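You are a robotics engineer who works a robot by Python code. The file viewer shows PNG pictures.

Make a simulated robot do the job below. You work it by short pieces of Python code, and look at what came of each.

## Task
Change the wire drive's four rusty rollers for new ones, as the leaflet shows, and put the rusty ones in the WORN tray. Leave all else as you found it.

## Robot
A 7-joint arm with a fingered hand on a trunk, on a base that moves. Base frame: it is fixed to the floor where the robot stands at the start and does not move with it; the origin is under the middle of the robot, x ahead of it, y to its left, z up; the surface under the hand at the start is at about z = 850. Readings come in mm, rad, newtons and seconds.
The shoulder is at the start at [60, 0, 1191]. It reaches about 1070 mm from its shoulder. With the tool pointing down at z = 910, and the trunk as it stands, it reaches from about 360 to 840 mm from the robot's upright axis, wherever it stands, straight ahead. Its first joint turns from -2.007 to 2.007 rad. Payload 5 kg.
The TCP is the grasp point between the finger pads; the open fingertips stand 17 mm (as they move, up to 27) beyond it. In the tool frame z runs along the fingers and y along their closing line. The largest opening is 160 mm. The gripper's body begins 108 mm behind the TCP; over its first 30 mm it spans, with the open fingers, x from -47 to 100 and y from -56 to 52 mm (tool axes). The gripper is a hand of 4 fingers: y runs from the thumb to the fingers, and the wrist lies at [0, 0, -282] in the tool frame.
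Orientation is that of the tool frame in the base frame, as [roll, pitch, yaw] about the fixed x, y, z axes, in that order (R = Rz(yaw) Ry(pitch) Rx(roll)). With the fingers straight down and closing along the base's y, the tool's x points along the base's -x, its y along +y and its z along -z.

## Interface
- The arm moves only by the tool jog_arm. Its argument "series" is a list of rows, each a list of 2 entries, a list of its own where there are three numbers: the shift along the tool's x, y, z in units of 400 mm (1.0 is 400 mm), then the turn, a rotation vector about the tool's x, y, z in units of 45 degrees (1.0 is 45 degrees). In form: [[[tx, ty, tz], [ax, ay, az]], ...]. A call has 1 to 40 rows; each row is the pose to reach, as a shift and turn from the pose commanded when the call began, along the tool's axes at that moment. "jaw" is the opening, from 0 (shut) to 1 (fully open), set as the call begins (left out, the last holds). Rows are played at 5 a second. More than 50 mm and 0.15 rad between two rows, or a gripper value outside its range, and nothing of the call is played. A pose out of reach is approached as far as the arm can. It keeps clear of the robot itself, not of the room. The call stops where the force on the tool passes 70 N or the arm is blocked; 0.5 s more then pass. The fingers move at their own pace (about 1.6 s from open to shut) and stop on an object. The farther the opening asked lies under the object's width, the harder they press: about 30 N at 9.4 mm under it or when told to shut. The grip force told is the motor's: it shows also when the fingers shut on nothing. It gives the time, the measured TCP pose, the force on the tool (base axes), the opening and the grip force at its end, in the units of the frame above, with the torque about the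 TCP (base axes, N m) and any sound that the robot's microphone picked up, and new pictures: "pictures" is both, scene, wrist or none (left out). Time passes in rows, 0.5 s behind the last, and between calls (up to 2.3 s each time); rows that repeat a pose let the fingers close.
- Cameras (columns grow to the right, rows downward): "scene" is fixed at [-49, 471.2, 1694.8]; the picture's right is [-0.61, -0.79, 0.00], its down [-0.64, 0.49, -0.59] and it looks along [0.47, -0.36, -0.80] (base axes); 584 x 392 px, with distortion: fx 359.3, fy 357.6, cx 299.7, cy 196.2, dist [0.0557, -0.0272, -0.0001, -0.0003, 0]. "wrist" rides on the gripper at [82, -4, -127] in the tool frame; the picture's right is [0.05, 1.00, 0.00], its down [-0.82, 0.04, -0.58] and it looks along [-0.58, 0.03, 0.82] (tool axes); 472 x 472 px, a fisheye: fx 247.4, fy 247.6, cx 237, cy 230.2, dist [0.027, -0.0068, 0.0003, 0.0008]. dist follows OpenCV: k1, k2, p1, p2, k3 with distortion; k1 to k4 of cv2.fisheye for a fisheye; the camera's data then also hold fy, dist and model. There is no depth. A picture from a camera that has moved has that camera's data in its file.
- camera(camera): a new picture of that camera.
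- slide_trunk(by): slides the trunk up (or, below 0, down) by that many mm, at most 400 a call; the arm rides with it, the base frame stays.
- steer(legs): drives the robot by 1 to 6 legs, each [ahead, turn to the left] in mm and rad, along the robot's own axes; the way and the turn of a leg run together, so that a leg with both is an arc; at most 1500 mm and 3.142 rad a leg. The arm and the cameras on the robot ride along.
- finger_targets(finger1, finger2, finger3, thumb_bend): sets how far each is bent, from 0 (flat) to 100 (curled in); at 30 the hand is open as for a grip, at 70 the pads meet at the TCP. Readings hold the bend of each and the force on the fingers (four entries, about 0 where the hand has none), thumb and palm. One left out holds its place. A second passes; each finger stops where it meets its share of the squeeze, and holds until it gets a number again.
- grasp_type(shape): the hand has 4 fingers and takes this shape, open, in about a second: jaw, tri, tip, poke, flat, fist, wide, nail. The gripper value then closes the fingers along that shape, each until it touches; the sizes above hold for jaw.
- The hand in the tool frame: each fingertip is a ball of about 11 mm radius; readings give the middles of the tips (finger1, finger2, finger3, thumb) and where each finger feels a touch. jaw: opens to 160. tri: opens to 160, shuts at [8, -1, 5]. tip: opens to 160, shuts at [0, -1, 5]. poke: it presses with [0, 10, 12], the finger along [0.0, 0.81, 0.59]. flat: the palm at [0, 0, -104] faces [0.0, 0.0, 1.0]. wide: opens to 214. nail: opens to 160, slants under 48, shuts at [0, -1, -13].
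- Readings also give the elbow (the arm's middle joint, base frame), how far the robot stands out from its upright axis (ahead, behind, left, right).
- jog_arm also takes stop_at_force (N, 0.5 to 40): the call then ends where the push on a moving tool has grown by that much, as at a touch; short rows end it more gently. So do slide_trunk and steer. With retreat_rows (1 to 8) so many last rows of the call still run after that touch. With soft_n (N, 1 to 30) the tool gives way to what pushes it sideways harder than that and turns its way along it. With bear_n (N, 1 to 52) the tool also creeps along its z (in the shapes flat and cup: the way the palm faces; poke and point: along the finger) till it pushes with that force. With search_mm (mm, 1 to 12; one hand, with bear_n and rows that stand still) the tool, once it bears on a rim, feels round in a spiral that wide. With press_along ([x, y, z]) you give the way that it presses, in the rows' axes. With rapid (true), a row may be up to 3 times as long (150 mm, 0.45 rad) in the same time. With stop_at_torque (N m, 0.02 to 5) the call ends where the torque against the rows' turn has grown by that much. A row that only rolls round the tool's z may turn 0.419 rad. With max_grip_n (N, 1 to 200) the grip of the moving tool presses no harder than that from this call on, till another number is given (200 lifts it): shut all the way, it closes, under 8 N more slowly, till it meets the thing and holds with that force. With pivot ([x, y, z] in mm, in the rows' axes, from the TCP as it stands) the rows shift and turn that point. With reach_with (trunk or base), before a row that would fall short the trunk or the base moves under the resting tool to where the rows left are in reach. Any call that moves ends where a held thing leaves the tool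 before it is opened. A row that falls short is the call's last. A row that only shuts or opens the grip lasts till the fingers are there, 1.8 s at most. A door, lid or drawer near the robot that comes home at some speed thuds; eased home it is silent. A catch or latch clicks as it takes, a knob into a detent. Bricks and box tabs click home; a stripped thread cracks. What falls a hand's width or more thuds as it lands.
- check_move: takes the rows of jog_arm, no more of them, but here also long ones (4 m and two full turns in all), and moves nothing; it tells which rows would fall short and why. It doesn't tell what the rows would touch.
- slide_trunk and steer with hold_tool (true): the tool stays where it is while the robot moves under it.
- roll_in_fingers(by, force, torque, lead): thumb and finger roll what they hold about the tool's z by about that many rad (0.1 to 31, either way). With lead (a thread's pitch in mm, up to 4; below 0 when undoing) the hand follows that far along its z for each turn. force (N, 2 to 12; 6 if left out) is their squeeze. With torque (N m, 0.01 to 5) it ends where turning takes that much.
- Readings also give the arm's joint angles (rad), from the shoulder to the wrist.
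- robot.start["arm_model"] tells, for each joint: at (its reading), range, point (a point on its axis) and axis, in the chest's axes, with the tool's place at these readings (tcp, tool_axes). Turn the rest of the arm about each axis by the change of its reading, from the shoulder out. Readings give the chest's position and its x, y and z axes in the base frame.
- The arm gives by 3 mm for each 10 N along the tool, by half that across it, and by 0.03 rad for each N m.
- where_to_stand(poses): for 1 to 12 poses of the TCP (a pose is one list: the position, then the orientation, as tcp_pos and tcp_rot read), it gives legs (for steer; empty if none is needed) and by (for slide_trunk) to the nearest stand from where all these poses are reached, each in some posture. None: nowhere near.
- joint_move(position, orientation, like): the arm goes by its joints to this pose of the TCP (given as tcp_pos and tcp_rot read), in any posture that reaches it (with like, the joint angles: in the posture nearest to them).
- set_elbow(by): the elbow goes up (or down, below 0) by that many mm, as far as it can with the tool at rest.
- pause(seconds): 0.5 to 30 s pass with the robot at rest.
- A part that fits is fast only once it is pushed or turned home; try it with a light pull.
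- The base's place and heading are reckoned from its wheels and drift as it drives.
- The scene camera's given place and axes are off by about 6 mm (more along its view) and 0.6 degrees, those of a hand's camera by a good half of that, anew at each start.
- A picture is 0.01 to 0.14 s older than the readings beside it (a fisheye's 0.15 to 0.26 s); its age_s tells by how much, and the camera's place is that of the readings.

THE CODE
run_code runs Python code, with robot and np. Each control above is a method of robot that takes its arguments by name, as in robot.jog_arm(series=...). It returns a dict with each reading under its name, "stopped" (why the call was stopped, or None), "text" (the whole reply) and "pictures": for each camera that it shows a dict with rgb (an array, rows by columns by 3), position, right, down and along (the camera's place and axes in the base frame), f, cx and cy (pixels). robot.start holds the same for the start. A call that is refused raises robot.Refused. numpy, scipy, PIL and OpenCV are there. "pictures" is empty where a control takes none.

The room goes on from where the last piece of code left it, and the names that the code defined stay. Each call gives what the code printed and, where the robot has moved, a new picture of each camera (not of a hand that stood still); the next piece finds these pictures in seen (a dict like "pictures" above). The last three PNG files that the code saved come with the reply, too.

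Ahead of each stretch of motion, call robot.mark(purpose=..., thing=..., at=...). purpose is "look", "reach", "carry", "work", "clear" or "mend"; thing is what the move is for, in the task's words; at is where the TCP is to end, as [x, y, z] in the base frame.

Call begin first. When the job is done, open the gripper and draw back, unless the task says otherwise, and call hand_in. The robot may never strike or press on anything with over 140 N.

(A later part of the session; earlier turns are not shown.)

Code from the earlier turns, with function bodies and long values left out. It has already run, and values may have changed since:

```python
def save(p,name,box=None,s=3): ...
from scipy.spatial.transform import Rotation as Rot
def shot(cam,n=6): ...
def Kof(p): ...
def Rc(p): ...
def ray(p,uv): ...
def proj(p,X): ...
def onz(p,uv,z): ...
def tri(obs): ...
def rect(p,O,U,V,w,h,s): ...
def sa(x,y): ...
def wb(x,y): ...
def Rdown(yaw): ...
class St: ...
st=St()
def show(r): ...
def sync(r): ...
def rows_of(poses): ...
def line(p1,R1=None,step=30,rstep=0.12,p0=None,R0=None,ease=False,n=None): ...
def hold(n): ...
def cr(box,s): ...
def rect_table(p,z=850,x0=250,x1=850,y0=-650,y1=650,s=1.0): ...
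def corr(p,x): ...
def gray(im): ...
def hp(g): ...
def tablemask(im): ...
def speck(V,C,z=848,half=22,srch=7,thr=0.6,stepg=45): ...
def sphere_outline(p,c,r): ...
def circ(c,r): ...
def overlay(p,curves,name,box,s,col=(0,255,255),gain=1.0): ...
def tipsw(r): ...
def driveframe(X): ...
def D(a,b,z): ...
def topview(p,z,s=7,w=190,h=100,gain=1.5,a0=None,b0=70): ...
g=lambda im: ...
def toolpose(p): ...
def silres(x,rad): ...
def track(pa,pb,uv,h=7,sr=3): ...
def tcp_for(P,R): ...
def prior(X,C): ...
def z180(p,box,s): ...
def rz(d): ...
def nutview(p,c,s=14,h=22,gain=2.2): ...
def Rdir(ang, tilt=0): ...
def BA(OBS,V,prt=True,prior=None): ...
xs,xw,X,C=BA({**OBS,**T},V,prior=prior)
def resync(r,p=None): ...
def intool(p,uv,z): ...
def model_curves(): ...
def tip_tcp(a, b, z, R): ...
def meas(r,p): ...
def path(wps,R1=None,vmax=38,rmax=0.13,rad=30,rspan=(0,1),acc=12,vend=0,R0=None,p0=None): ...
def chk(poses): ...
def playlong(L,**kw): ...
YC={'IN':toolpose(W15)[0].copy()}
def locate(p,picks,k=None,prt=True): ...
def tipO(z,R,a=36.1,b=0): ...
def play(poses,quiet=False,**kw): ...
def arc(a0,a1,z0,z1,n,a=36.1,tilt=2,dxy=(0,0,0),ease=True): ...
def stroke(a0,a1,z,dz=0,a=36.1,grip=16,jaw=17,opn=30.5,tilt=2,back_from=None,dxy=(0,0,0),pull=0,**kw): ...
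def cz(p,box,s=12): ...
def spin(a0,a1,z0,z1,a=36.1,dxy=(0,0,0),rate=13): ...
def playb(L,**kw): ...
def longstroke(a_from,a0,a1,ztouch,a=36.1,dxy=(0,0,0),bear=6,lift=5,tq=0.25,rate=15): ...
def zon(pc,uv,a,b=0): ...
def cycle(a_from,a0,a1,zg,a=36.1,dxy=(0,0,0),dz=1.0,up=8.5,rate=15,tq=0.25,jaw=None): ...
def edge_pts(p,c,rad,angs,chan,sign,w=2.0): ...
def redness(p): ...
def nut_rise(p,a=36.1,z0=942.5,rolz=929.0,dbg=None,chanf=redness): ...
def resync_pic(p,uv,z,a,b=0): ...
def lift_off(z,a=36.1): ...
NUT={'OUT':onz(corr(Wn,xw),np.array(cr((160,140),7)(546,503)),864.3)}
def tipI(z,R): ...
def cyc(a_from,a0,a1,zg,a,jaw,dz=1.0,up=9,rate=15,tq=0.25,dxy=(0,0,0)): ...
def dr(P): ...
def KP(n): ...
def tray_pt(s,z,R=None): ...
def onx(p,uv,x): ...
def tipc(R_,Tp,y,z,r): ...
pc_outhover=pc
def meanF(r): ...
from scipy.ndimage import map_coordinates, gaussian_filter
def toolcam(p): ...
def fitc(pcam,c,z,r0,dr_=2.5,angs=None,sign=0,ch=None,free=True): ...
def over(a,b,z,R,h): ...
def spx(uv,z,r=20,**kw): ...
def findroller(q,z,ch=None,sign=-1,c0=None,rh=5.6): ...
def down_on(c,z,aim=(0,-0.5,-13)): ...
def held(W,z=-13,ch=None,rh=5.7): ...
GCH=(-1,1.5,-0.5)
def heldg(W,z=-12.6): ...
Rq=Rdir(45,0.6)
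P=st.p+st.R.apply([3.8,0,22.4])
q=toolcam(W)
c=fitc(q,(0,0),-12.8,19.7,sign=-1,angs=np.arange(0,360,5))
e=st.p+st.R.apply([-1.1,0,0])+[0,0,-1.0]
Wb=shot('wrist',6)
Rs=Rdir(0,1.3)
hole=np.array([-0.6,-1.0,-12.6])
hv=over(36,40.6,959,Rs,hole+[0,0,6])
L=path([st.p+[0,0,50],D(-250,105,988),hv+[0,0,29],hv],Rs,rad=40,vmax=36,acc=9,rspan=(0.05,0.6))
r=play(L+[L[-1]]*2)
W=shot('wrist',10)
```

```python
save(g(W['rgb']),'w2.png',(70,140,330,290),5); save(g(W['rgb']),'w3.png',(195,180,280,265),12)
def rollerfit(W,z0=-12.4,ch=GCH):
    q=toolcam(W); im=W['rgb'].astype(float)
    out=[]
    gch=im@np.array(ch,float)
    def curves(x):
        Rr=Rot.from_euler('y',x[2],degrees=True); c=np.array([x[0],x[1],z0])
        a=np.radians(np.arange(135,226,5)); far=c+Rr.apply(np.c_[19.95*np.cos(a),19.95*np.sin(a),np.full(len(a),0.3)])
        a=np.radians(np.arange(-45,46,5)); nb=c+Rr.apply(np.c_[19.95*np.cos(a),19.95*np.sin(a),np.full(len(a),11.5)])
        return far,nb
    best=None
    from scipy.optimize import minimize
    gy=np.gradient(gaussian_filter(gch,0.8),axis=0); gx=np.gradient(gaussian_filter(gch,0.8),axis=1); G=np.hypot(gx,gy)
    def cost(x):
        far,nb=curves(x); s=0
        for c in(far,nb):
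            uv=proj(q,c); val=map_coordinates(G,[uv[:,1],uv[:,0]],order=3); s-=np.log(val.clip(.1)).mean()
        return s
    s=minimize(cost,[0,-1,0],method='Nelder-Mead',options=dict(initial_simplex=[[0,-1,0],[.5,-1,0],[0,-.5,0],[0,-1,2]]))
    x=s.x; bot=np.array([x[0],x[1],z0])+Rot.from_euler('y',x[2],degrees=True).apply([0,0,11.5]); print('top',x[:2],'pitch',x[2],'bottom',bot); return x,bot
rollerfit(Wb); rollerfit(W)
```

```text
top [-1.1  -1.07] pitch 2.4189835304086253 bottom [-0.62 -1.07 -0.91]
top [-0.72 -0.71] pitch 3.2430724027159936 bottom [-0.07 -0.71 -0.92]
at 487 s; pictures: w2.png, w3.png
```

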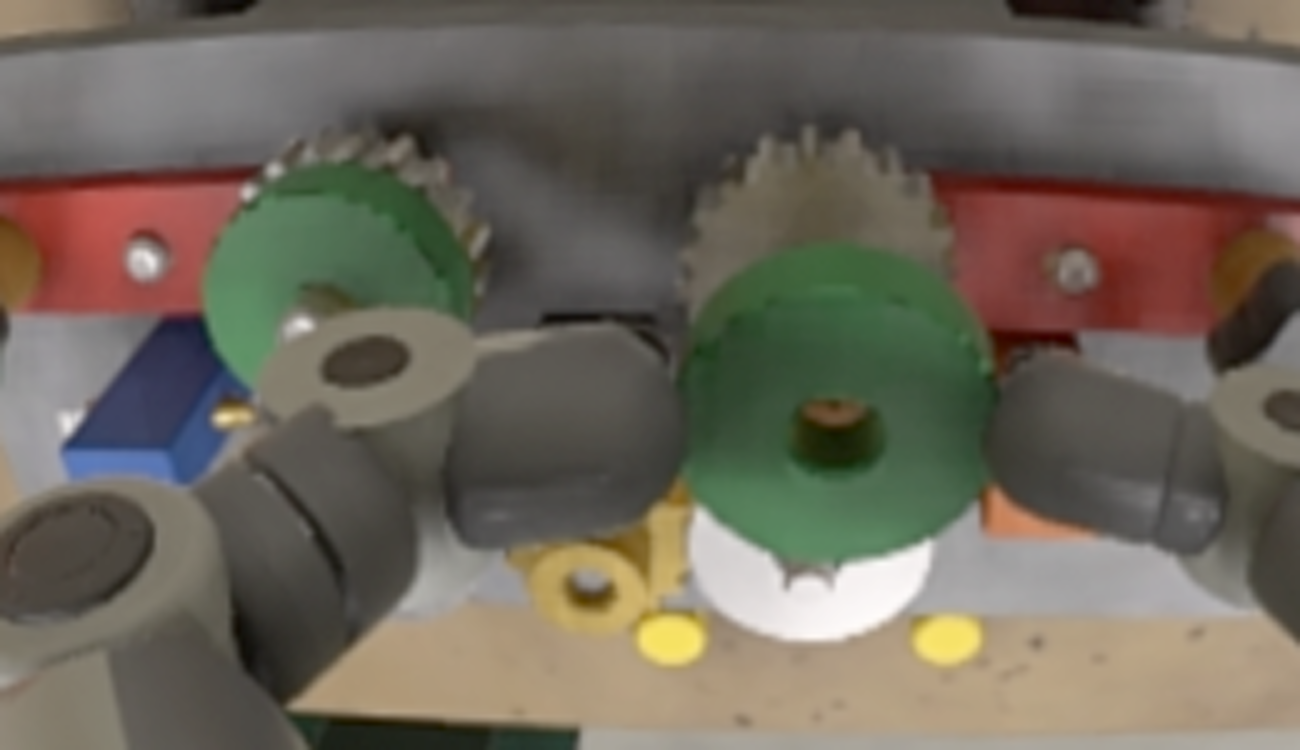

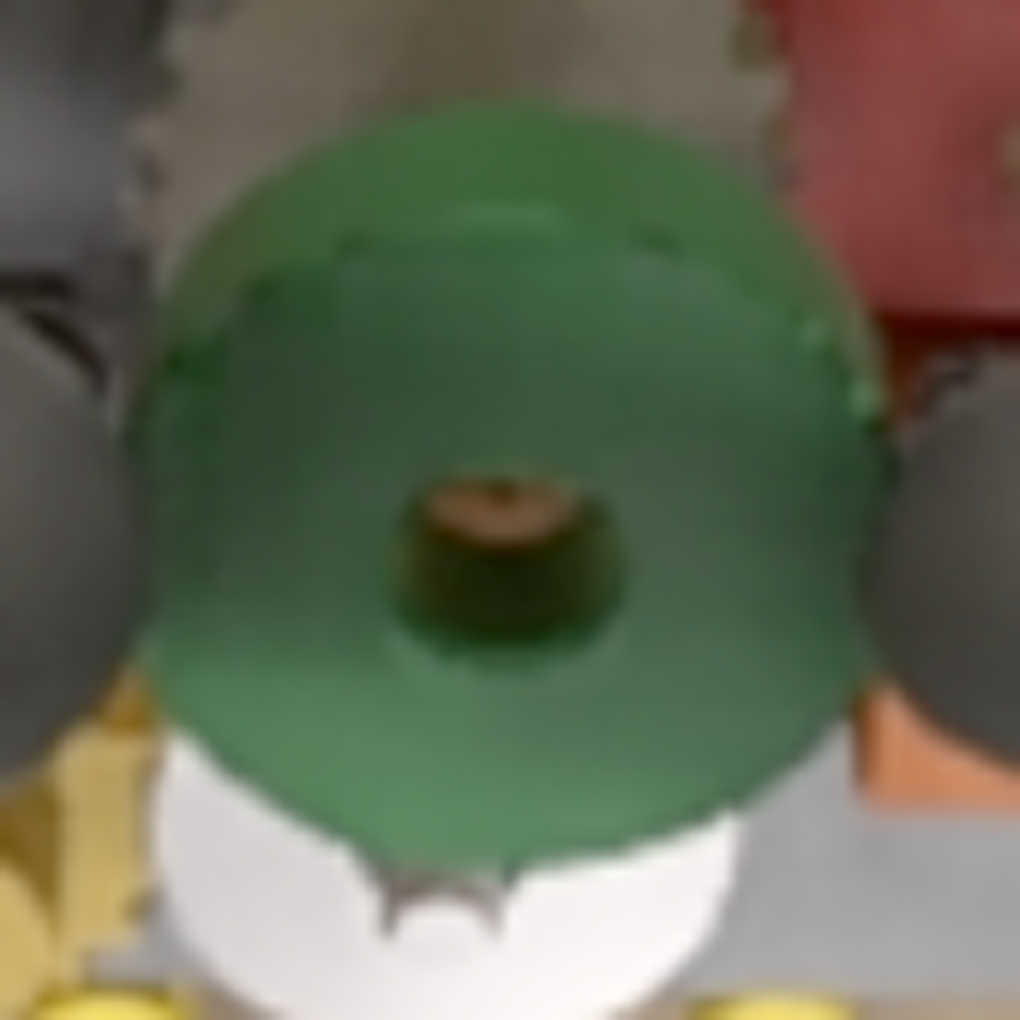

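```python
k=cr((70,140),5)
T,R,pc=locate(W,{'pON':(1073,271),'pIN':(147,260),'hub':(589,588),'shO':(809,587),(60,14.5,954):(986,536),(-80,26.3,954):(63,451),(-60,26.3,954):(170,451)},k)
print(dr(X['pON']),dr(X['pIN']))
bot=np.array([-0.15,-0.8,-1.0]); print('bore at',dr(T+R.apply(bot)))
im=overlay(pc,[circ(D(36,40.6,929),21),circ(D(-36,40.6,940.3),19.9),circ(D(36.1,0,940.3),19.8),circ(D(-36,40.6,948.5),4.2)]+model_curves()[8:12],'ov.png',(70,140,330,290),5,gain=1.5)
```

```text
res [[19.1, 41.6], [-13.6, 39.3], [-0.8, -19.8], [-5.6, -16.5], [-11.3, -11.3], [7.3, -7.0], [6.9, -6.6]] 
tool [533.79 -96.69 973.46] drive uv [40.49 60.83] pic [517.1  -96.25 959.57] true-cmd [19.81  2.01 14.46] rpy [   3.28  -16.38 -162.76]
[128.64 -41.16 910.64] [-128.86  -41.18  911.65]
bore at [ 39.63  60.93 974.42]
at 487 s; pictures: ov.png
```

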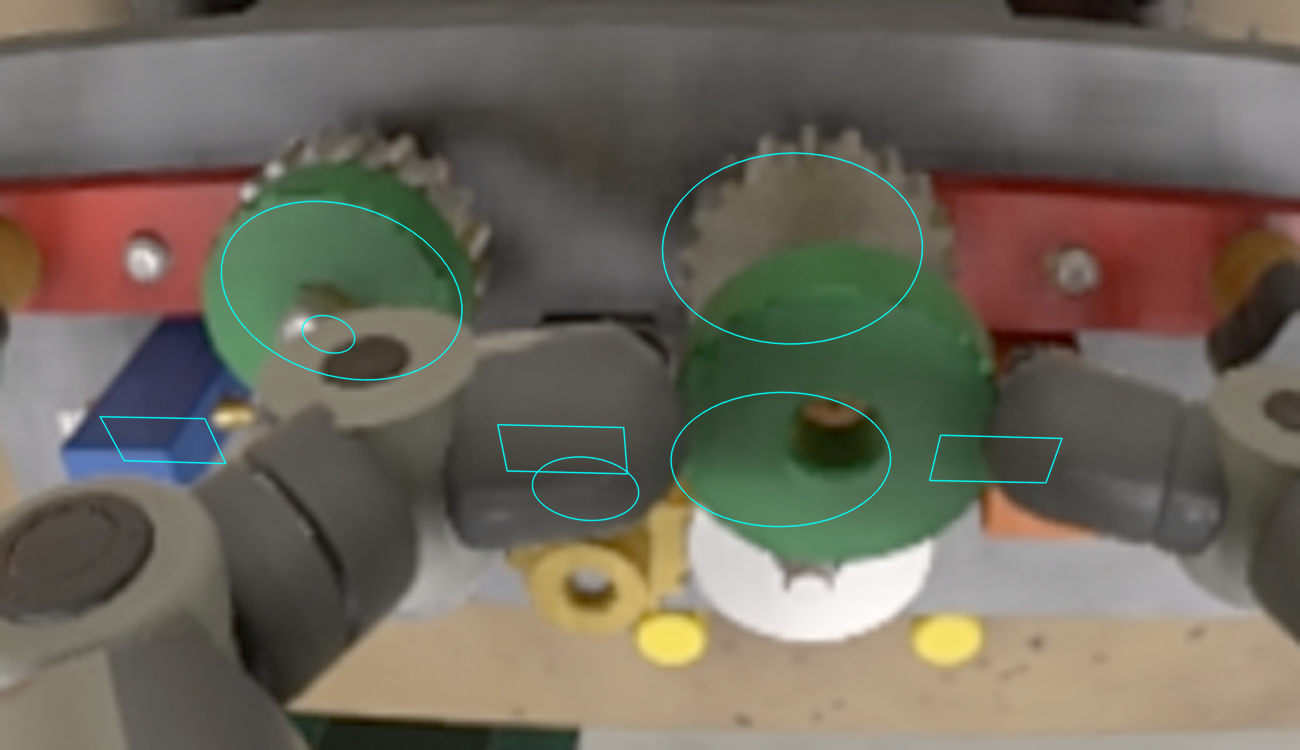

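```python
def camat(T_,rpy):
    q=dict(toolcam(W)); R_=Rot.from_euler('xyz',rpy,degrees=True)*Rdown(0)
    q['position']=np.array(T_)+R_.apply(q['position'])
    for n in('right','down','along'): q[n]=R_.apply(q[n])
    return q
obs=[(pc_outhover,np.array(cr((130,70),5)(638,813))),(camat((474.73,-107.12,941.41),(1.61,-0.09,-52.4)),np.array(cr((130,70),5)(651,938))),
     (camat((493.19,-27.8,957.87),(0.62,0.09,15.31)),np.array(cr((90,80),5)(51,552))),(camat((493.44,-28.18,967.99),(2.02,0.09,14.98)),np.array(cr((100,90),5)(20,487)))]
Pv,res=tri(obs); print(dr(Pv),res); pvO=dr(Pv)
pvI=dr(onz(camat((455.29,-38.56,974.24),(4.1,-0.11,-96.49)),np.array(cr((110,90),5)(784,144)),Pv[2])); print(pvI)
T,R,pc=locate(W,{tuple(pvO):(1073,271),tuple(pvI):(147,260),'hub':(589,588),'shO':(809,587),(60,14.5,954):(986,536),(-80,26.3,954):(63,451),(-60,26.3,954):(170,451)},k)
print('bore at',dr(T+R.apply(bot)))
im=overlay(pc,[circ(D(36,40.6,929),21),circ(D(-36,40.6,940.3),19.9),circ(D(36.1,0,940.3),19.8),circ(D(-36,40.6,948.5),4.2)]+model_curves()[8:12],'ov.png',(70,140,330,290),5,gain=1.5)
```

```text
[ 76.35  40.98 920.85] [array([-0.1,  0.6]), array([0.3, 0.3]), array([ 0.7, -0.2]), array([ 0.1, -0.5])]
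[-75.93  40.8  920.85]
res [[0.5, 0.2], [0.1, 0.4], [0.6, -0.1], [0.6, -0.1], [-1.1, -0.0], [-0.6, -0.5], [0.0, 0.1]] 
tool [517.41 -98.95 960.13] drive uv [38.3  44.43] pic [517.1  -96.25 959.57] true-cmd [ 3.42 -0.25  1.13] rpy [   1.74    0.09 -164.34]
bore at [ 37.47  44.28 961.11]
at 487 s; pictures: ov.png
```

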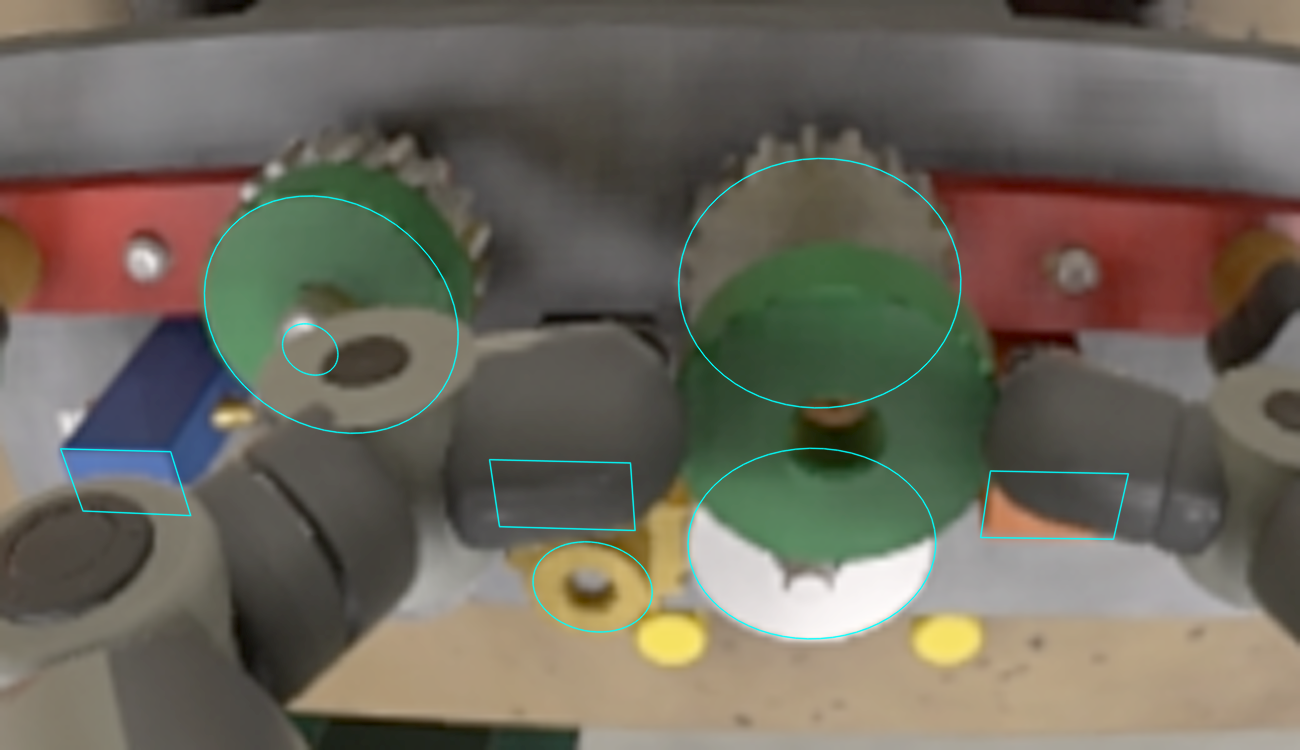

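```python
st.p=T.copy(); st.R=R
Rs2=Rdir(0,1.5)*Rot.from_euler('y',-1.5,degrees=True)
f=lambda z:over(35.85,40.7,z,Rs2,bot+[-0.15,0,-3])
L=line(f(954),Rs2,n=3)+line(f(938.5),p0=f(954),R0=Rs2,n=10)
r=play(L+[L[-1]]*2,stop_at_force=2.5)
W=shot('wrist',10); save(g(W['rgb']),'w2.png',(70,140,350,300),5); rollerfit(W); print(st.p)
```

```text
t 490.0 pos [514.6 -97.3 943.1] rpy [   1.24   -1.43 -164.82] F [0.  0.1 0.9] T [-0.08  0.03  0.03] w 32.8 gf 7.9 ff [0.0, 8.1, 0.0, 0.0, 6.3, 0.0] stop stopped in row 13: the force on the tool changed by as much as was asked; the commanded pose now lies on the row's line, as far along as the tool got
   | touch: [-, [0.0, 19.3, -11.9], -, [-0.1, -19.8, -12.4]]
   | joints allow a turn about the tool's z of: [3.84, -4.538]
   | stopped in row 13: the force on the tool changed by as much as was asked; the commanded pose now lies on the row's line, as far along as the tool got
top [-0.66 -0.91] pitch 3.264197803384985 bottom [-0.01 -0.91 -0.92]
[513.59 -98.4  943.15]
at 490 s; pictures: scene, wrist, w2.png
```

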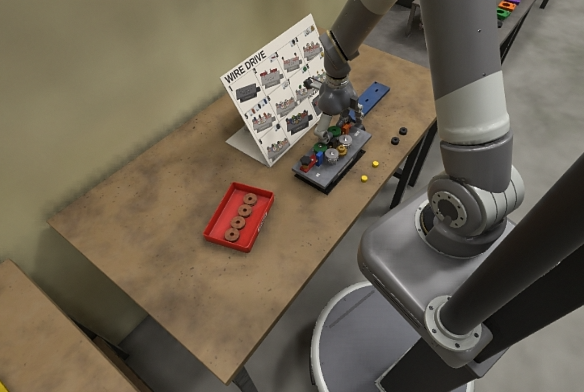

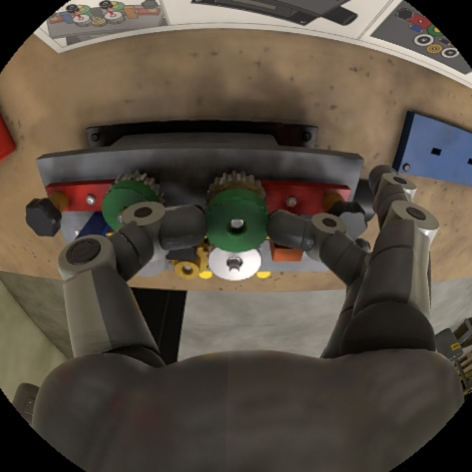

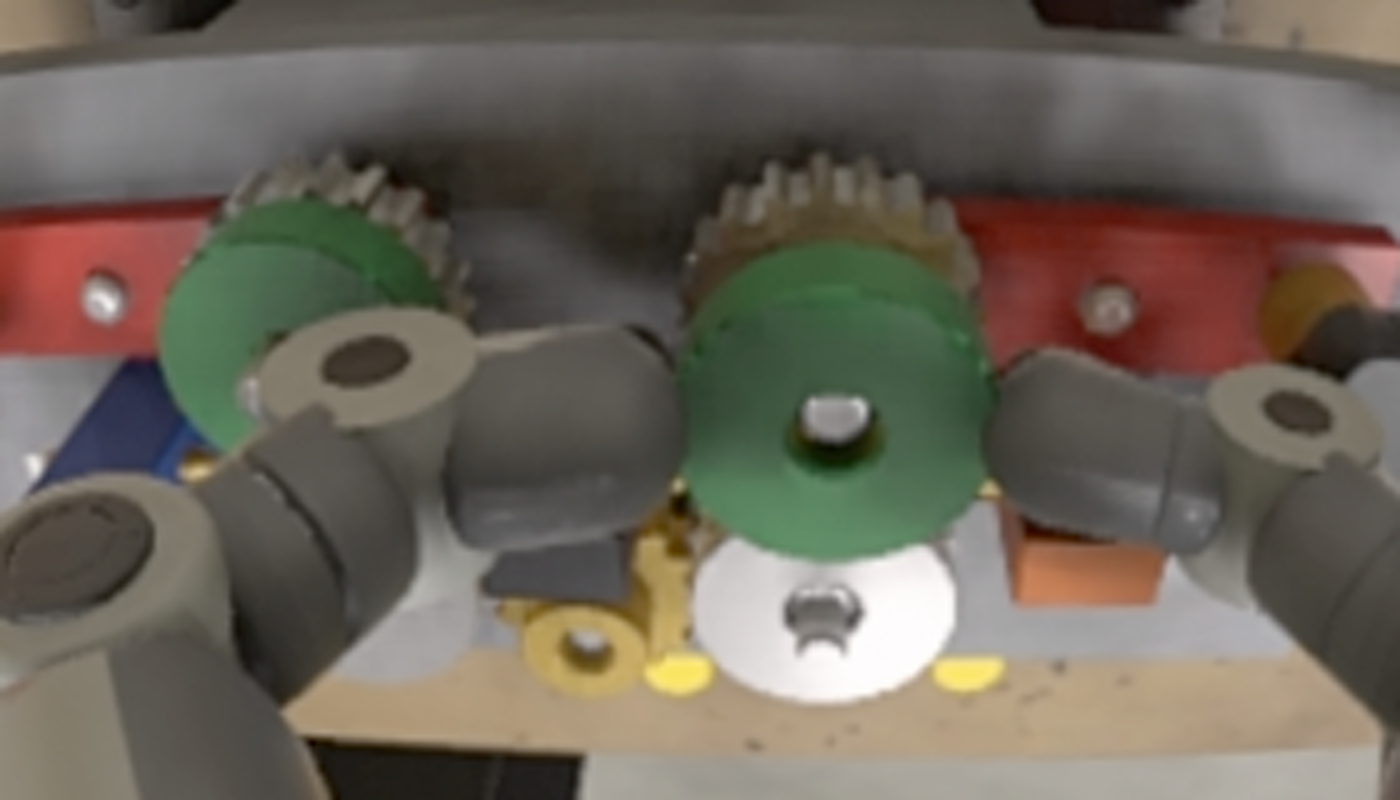

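```python
robot.mark(purpose='clear',thing='green pressure roller on the OUT pin',at=(st.p+[0,0,45]).round(1).tolist())
e=st.p+[0,0,1.5]
r=play([(e,st.R)]*4,jaw=42.5/160)
W=shot('wrist',10); save(g(W['rgb']),'w2.png',(70,140,350,300),5)
```

```text
t 491.3 pos [513.8 -96.2 943.4] rpy [   1.18   -1.32 -164.76] F [-0.1 -0.6  0.8] T [0.03 0.   0.  ] w 40.9 gf 0.1 ff [0.0, 0.0, 0.1, 0.0, 0.0, 0.0] stop None
   | mean force: [0.04, -0.09, 0.06]
   | joints allow a turn about the tool's z of: [3.84, -4.538]
at 491 s; pictures: scene, wrist, w2.png
```

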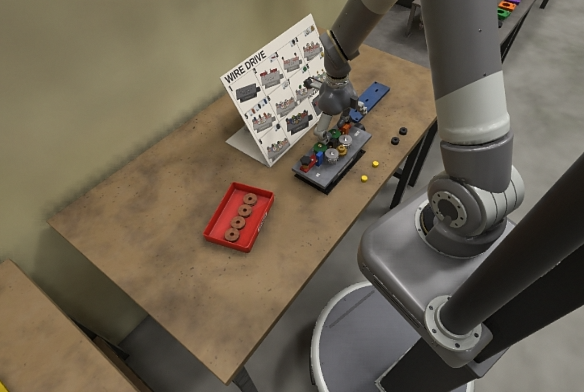

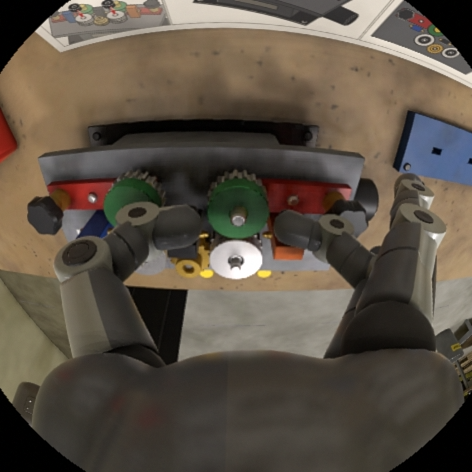

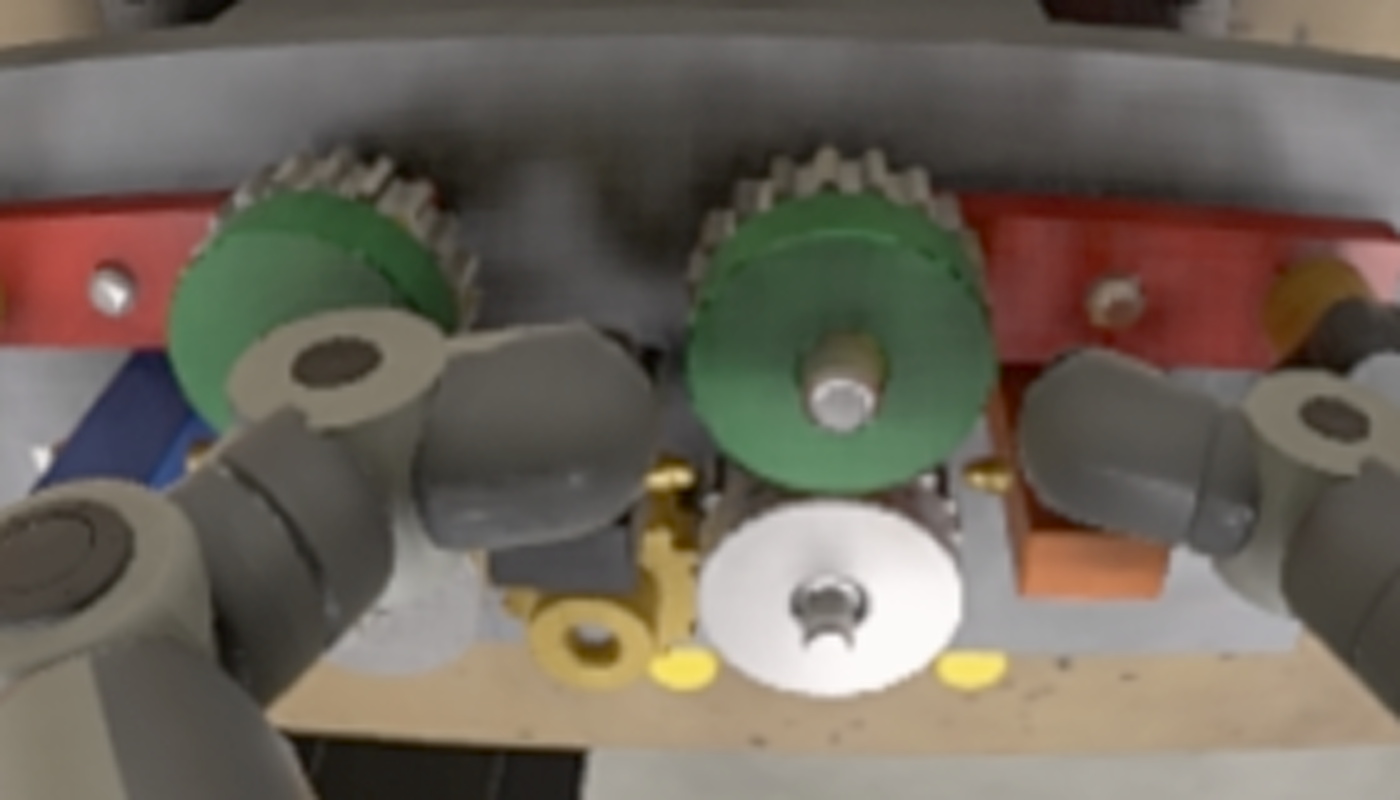

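```python
S=shot('scene',6); Sc=corr(S,xs)
print([onz(Sc,np.array(p_),864).round(1) for p_ in[(375.2,163.5),(363.9,177.8),(403,130.2),(394.8,140.3)]],YC,NUT)
Rq=Rdir(0,0); yO=np.array([394.5,-169.5,0])
robot.mark(purpose='reach',thing='yellow cap for the OUT pin',at=(yO+[0,0,868]).tolist())
L=path([np.r_[st.p[:2],992],yO+[0,0,985]],Rq,rad=28,vmax=34,acc=12,rspan=(0.2,0.9))
r=play(L,quiet=True)
r=robot.grasp_type(shape='tip'); st.last=r
L=path([yO+[0,0,892]],vmax=14,acc=6)
r=play(L+[L[-1]]*2,jaw=26/160)
W=shot('wrist',8); save(g(W['rgb']),'w.png',None,2)
YCH=(1,1,-2)
def capfit(W,z,c0=(0,0),dr_=2.5):
    q=toolcam(W); return fitc(q,c0,z,8.9,sign=-1,dr_=dr_,angs=np.arange(0,360,8))
save(g(W['rgb']),'w2.png',(200,160,280,230),12)
```

```text
[array([ 389.6, -168.4,  864. ]), array([ 369.2, -101. ,  864. ]), array([ 439.3, -345.9,  864. ]), array([ 423. , -289.9,  864. ])] {'IN': array([ 369.54, -102.85,  863.5 ]), 'OUT': array([ 394.97, -168.52,  863.5 ])} {'OUT': array([ 425.67, -295.14,  864.3 ]), 'IN': array([ 440.43, -349.16,  864.3 ])}
t 493.3 pos [ 394.7 -169.4  982.6] F [-0.6 -0.1 -0.8] Tz -0.01 w 41.0 ff [0.0, 0.1, 0.0, 0.0, 0.0, 0.1] None None []
t 496.9 pos [ 395.3 -168.3  888.8] rpy [  -0.44    0.23 -164.53] F [ 0.3  0.2 -0.4] T [0.   0.01 0.  ] w 29.3 gf 0.1 ff [0.1, 0.0, 0.0, 0.0, 0.0, 0.0] stop None
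   | mean force: [-0.35, -0.15, 0.03]
   | joints allow a turn about the tool's z of: [4.014, -4.538]
at 497 s; pictures: scene, wrist, w.png, w2.png
```

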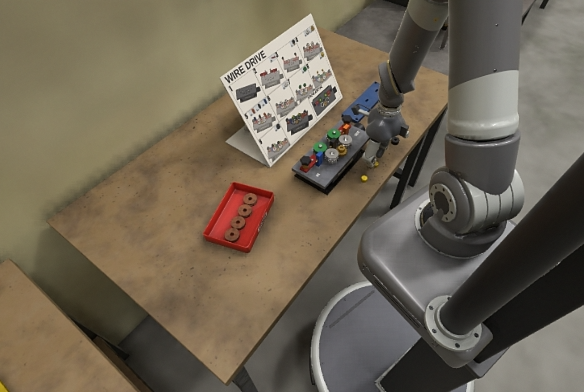

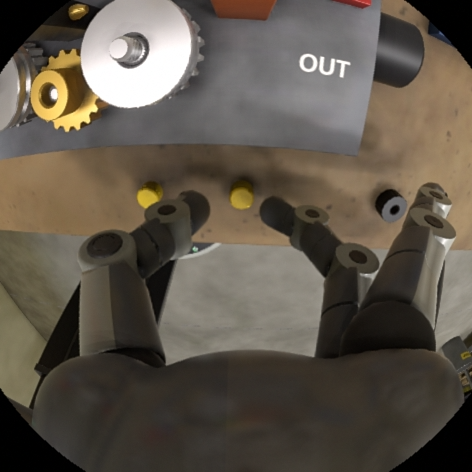

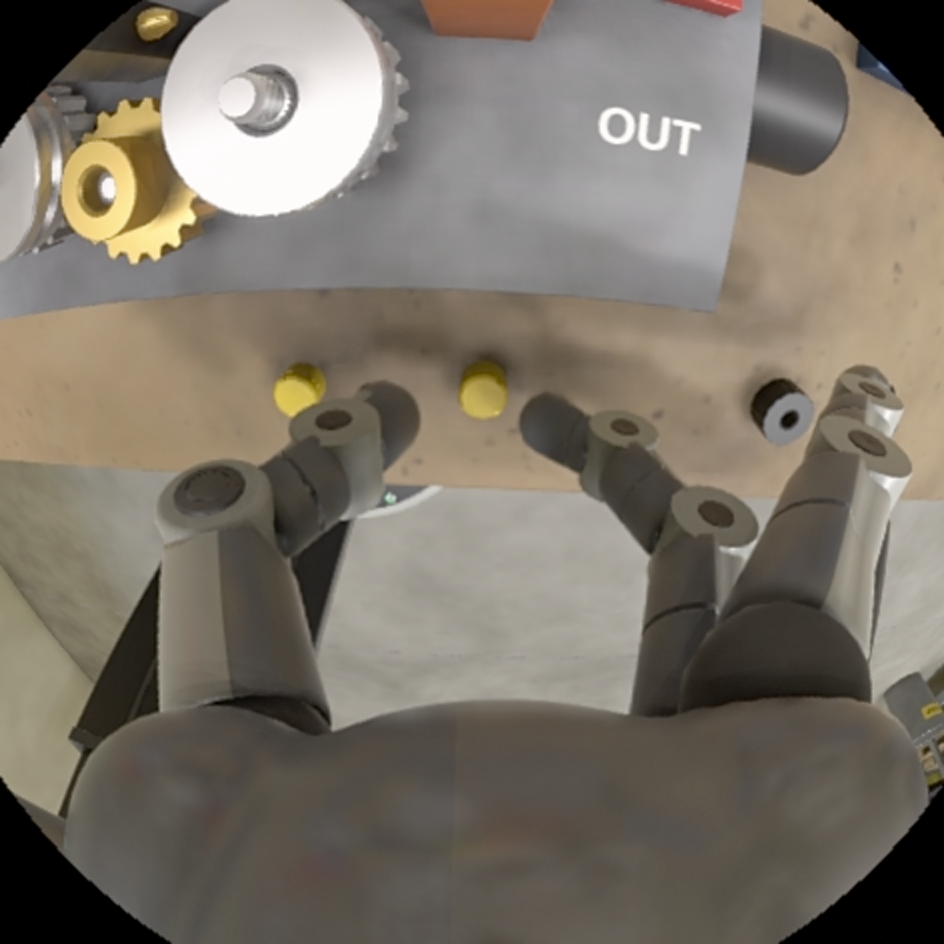

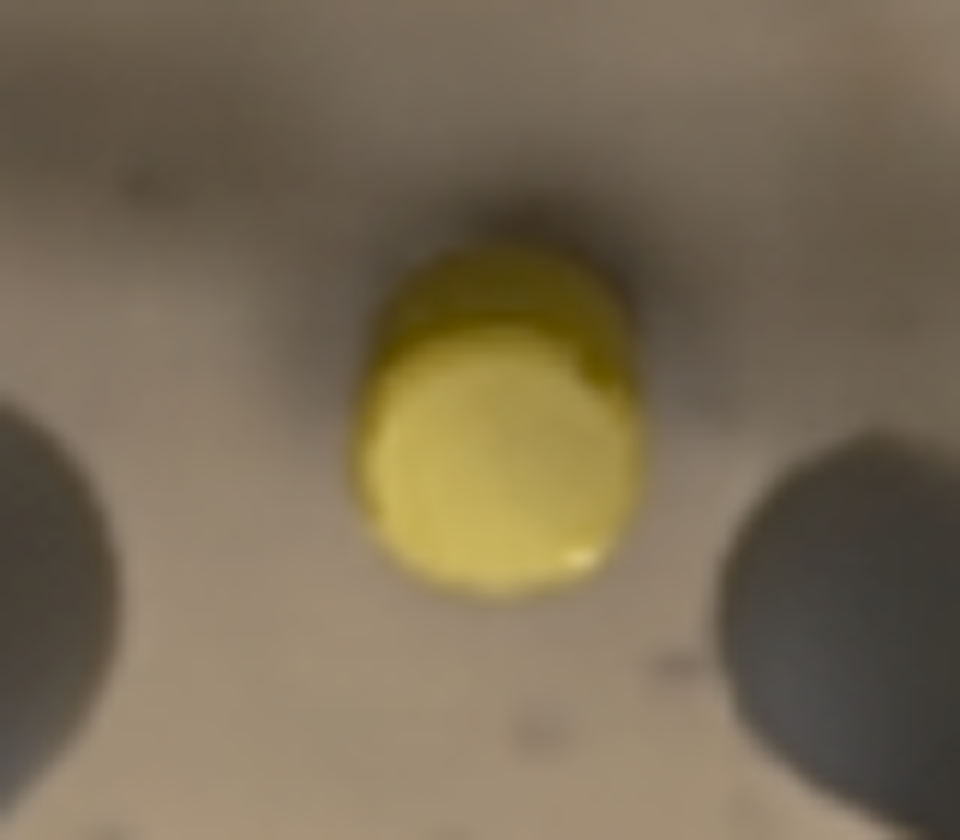

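```python
zt=r['tcp_pos'][2]-864+0.5
q=toolcam(W); c=onz(q,np.array(cr((200,160),12)(503,463)),zt); print(c,capfit(W,zt,c[:2]))
st.p[2]=r['tcp_pos'][2]+0.5
Rq=Rdir(0,0.5)
e=st.p+st.R.apply(c)-Rq.apply([0,-0.3,4])
r=play(line(np.r_[e[:2],876],Rq,n=3,ease=True),quiet=True)
r=play(line(np.r_[e[:2],863.5],n=6),stop_at_force=2.5)
W=shot('wrist',8); print(capfit(W,4.3),r['fingertips']); save(g(W['rgb']),'w2.png',(200,175,280,245),12)
```

```text
[-1.06  2.47 25.3 ] [-1.68  2.12  8.02  0.31]
t 498.0 pos [ 393.8 -169.4  878.2] F [-0.3 -0.3  0.7] Tz 0.0 w 24.7 ff [0.1, 0.0, 0.0, 0.0, 0.0, 0.0] None None []
t 499.6 pos [ 393.9 -169.7  869.6] rpy [   0.09   -0.06 -164.59] F [-0.2  0.2  1.1] T [0.03 0.01 0.04] w 24.6 gf 0.1 ff [0.1, 0.0, 0.0, 0.1, 1.0, 0.0] stop stopped in row 6: the force on the tool changed by as much as was asked; the commanded pose now lies on the row's line, as far along as the tool got
   | touch: [-, -, -, [1.1, -28.6, 18.6]]
   | joints allow a turn about the tool's z of: [3.665, -4.538]
   | stopped in row 6: the force on the tool changed by as much as was asked; the commanded pose now lies on the row's line, as far along as the tool got
[-0.25 -0.27  7.69  0.2 ] [[30.0, 124.8, -14.4], [0.1, 23.0, 7.7], [-30.3, 123.2, -12.3], [-0.1, -25.4, 4.3]]
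at 500 s; pictures: scene, wrist, w2.png
```

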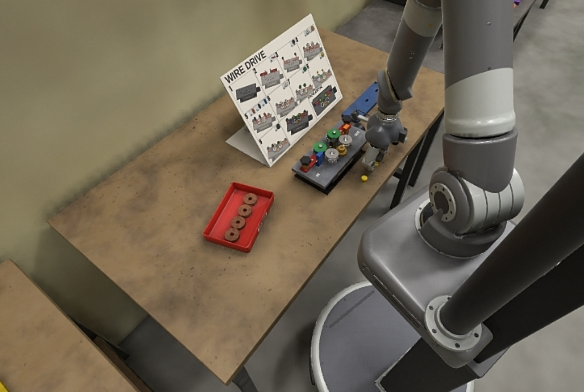

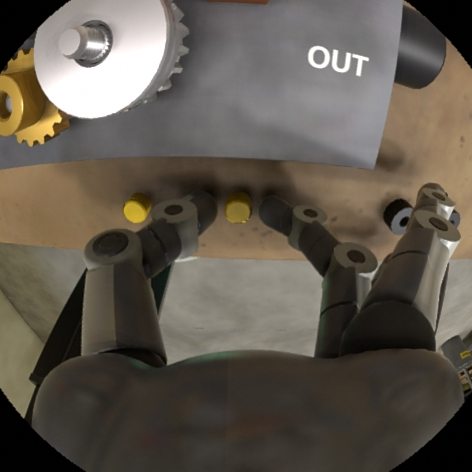

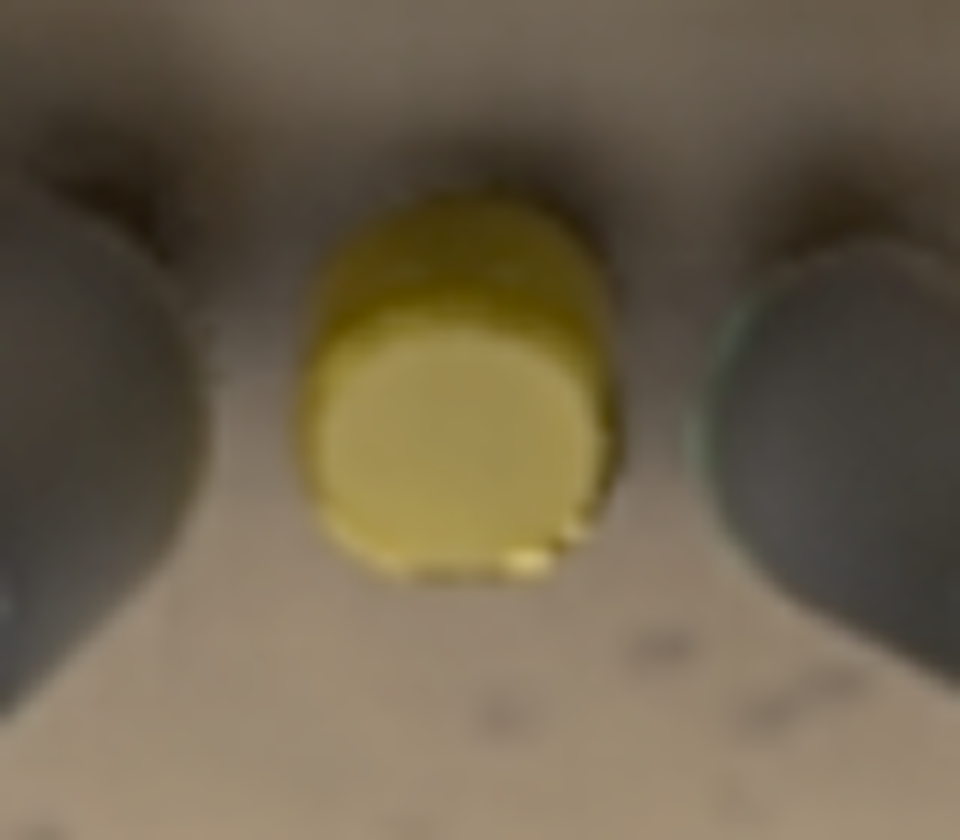

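```python
e=st.p+st.R.apply([-0.3,0,0])+[0,0,-1.0]
r=play([(e,st.R)]*5,jaw=6/160,max_grip_n=10)
W=shot('wrist',6); print(capfit(W,4.3),r['fingertips'])
robot.mark(purpose='carry',thing='yellow cap to the OUT pin',at=D(36,40.7,960).round(1).tolist())
r=play(line(st.p+[0,0,24],n=4)+[(st.p+[0,0,24],st.R)],quiet=True)
W=shot('wrist',8); print(capfit(W,4.3),r['fingertips']); save(g(W['rgb']),'w2.png',(200,175,280,245),12)
```

```text
t 501.0 pos [ 392.4 -169.5  868.9] rpy [   0.09    0.   -164.59] F [ 0.4 -0.2  2.3] T [ 0.04 -0.01  0.01] w 14.2 gf 9.9 ff [0.0, 8.4, 0.0, 0.1, 10.2, 0.0] stop None
   | mean force: [-0.03, 1.03, 3.11]
   | touch: [-, [-1.3, 7.9, 5.7], -, [-0.2, -13.6, 8.1]]
   | joints allow a turn about the tool's z of: [3.665, -4.538]
[-0.34 -1.38  7.4   0.2 ] [[30.9, 111.3, -4.2], [-0.8, 15.3, 5.6], [-29.9, 109.6, -3.4], [0.0, -20.3, 4.2]]
t 502.2 pos [ 393.1 -170.9  892.7] F [-0.1  0.2  0.3] Tz 0.0 w 14.1 ff [0.1, 8.4, 0.0, 0.0, 8.3, 0.0] [None, [-1.3, 7.9, 5.6], None, [-0.2, -10.2, 5.4]] None []
[-0.24 -1.24  7.3   0.18] [[29.6, 95.0, 4.2], [-0.8, 15.3, 5.6], [-30.8, 94.8, 4.3], [0.0, -20.3, 4.2]]
at 502 s; pictures: scene, wrist, w2.png
```

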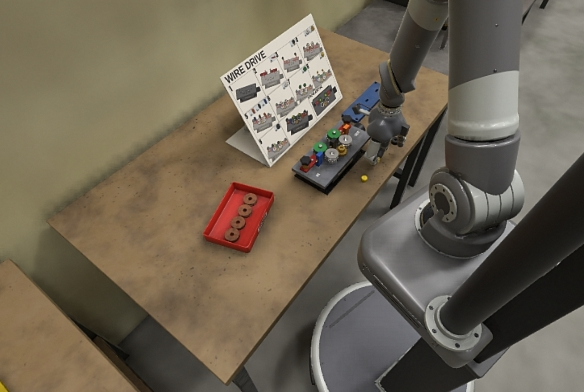

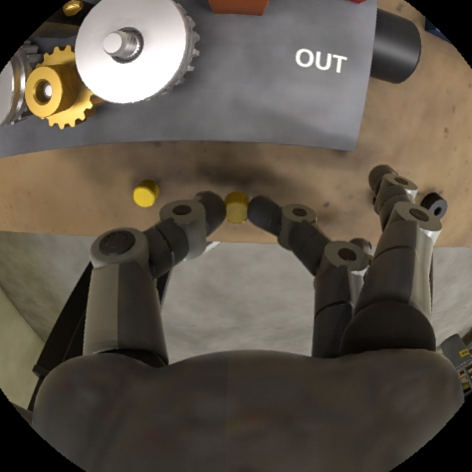

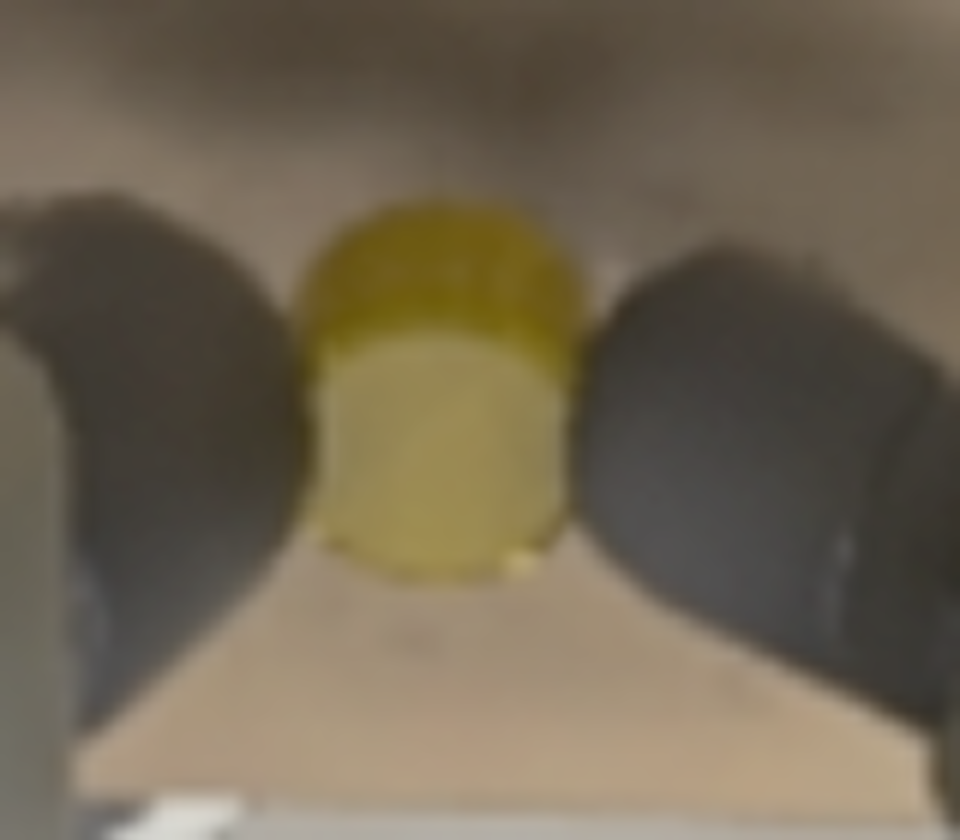

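```python
Rs=Rdir(0,0.2); cap=np.array([-0.35,-1.3,16])
hv=over(36,40.7,975,Rs,cap)
L=path([np.r_[st.p[:2],998],hv+[0,0,23],hv],Rs,rad=25,vmax=32,acc=11)
r=play(L+[L[-1]]*2)
W=shot('wrist',10); save(g(W['rgb']),'w2.png',(80,130,340,290),5); print(capfit(W,4.3))
```

```text
t 504.9 pos [514.1 -97.5 974.2] rpy [  -0.09    0.11 -164.64] F [0.3 0.6 1.2] T [-0.04  0.    0.  ] w 14.1 gf 10.2 ff [0.0, 8.4, 0.0, 0.1, 8.3, 0.1] stop None
   | mean force: [-0.11, 0.09, -0.58]
   | touch: [-, [-0.6, 7.9, 5.6], -, [0.2, -10.3, 6.6]]
   | joints allow a turn about the tool's z of: [4.189, -4.538]
[-1.93 -1.47  8.52  0.7 ]
at 505 s; pictures: scene, wrist, w2.png
```

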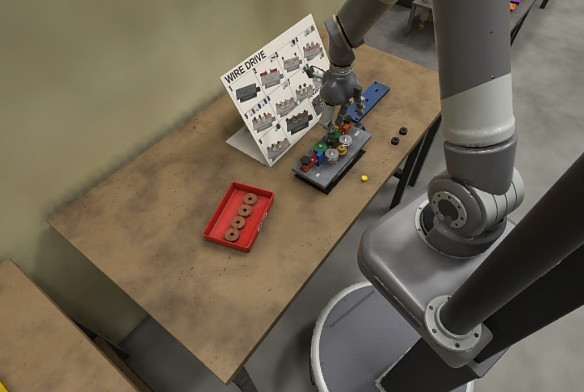

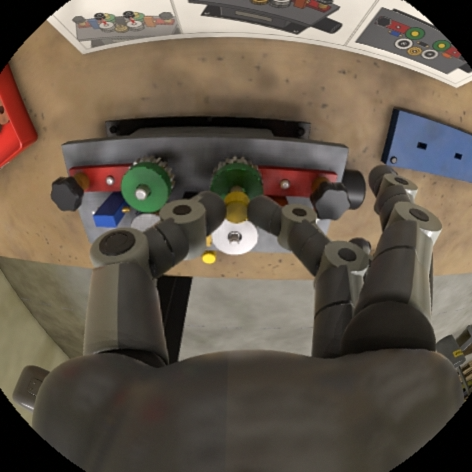

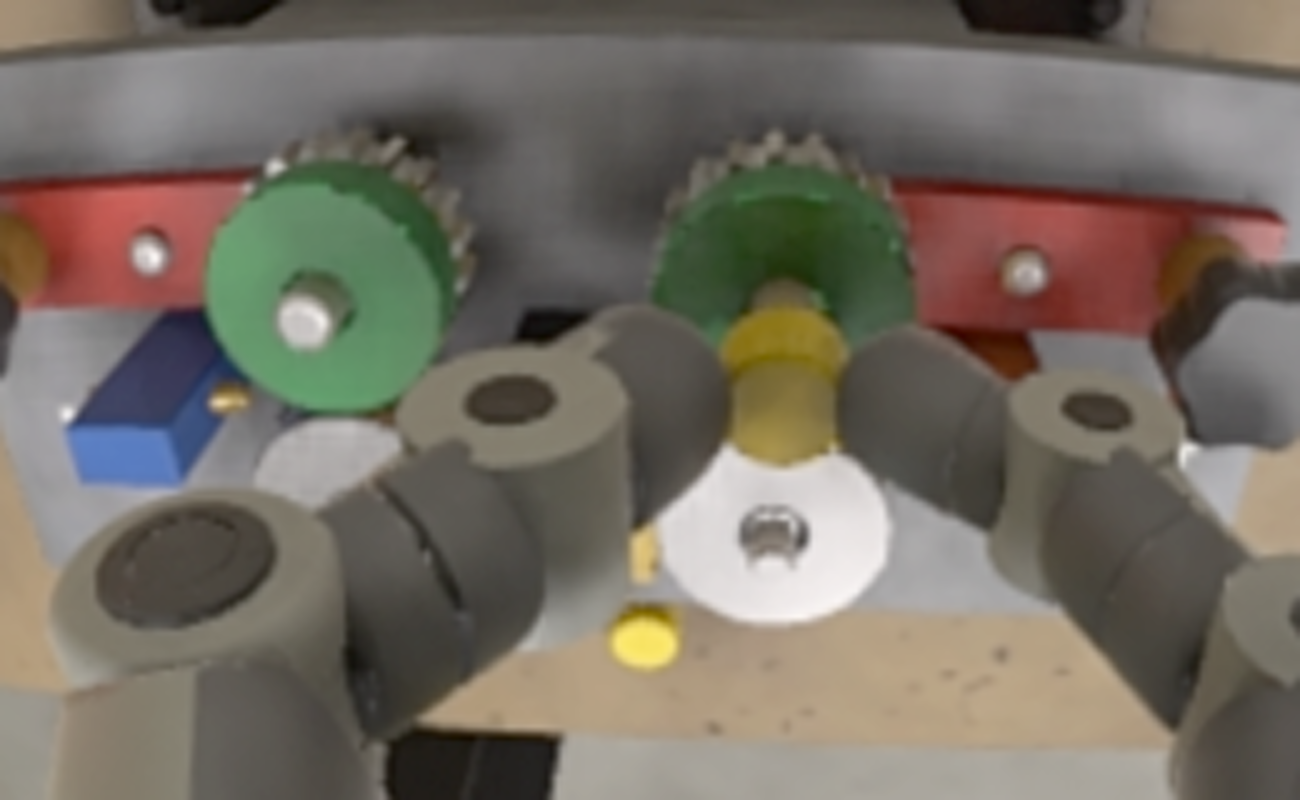

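```python
k=cr((80,130),5)
T,R,pc=locate(W,{tuple(pvO):(1025,272),tuple(pvI):(149,254),'pinI':(305,323),'shO':(774,566),(36.1,0,940.3):(774,536),(-80,26.3,954):(68,429),(-60,26.3,954):(171,429),(-60,14.5,954):(186,486)},k)
save(g(W['rgb']),'w3.png',(200,175,280,245),12)
print('cap mouth at',dr(T+R.apply(cap+[0,0,2.5])))
if np.linalg.norm(T-st.p)<5:
    st.p=T.copy(); st.R=R
    f=lambda z:over(35.95,40.7,z,Rs,cap)
    L=line(f(970.5),Rs,n=2)+line(f(958),p0=f(970.5),R0=Rs,n=9)
    r=play(L+[L[-1]]*2,stop_at_force=4)
    W=shot('wrist',10); save(g(W['rgb']),'w2.png',(170,150,310,270),9); print(st.p)
```

```text
res [[0.4, 0.1], [0.5, 0.4], [-0.1, 1.2], [-0.1, -0.0], [0.0, -0.7], [-0.5, -0.9], [-0.2, -0.5], [0.1, 0.4]] 
tool [514.98 -98.66 974.92] drive uv [37.38 42.17] pic [515.38 -97.77 974.17] true-cmd [ 1.11  0.17 -0.08] rpy [  -0.01    0.09 -164.59]
cap mouth at [ 36.07  41.85 956.42]
t 507.8 pos [514.2 -97.  960.4] rpy [  -0.09    0.11 -164.64] F [ 1.7 -0.1  1.7] T [0.02 0.   0.  ] w 14.1 gf 9.8 ff [0.0, 9.7, 0.1, 0.0, 9.5, 0.0] stop stopped in row 12: the force on the tool changed by as much as was asked; the commanded pose now lies on the row's line, as far along as the tool got
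   | touch: [-, [0.1, 7.9, 6.0], -, [0.1, -10.0, 5.2]]
   | joints allow a turn about the tool's z of: [4.014, -4.538]
   | heard: snap
   | stopped in row 12: the force on the tool changed by as much as was asked; the commanded pose now lies on the row's line, as far along as the tool got
[513.85 -98.78 960.36]
at 508 s; pictures: scene, wrist, w3.png, w2.png
```

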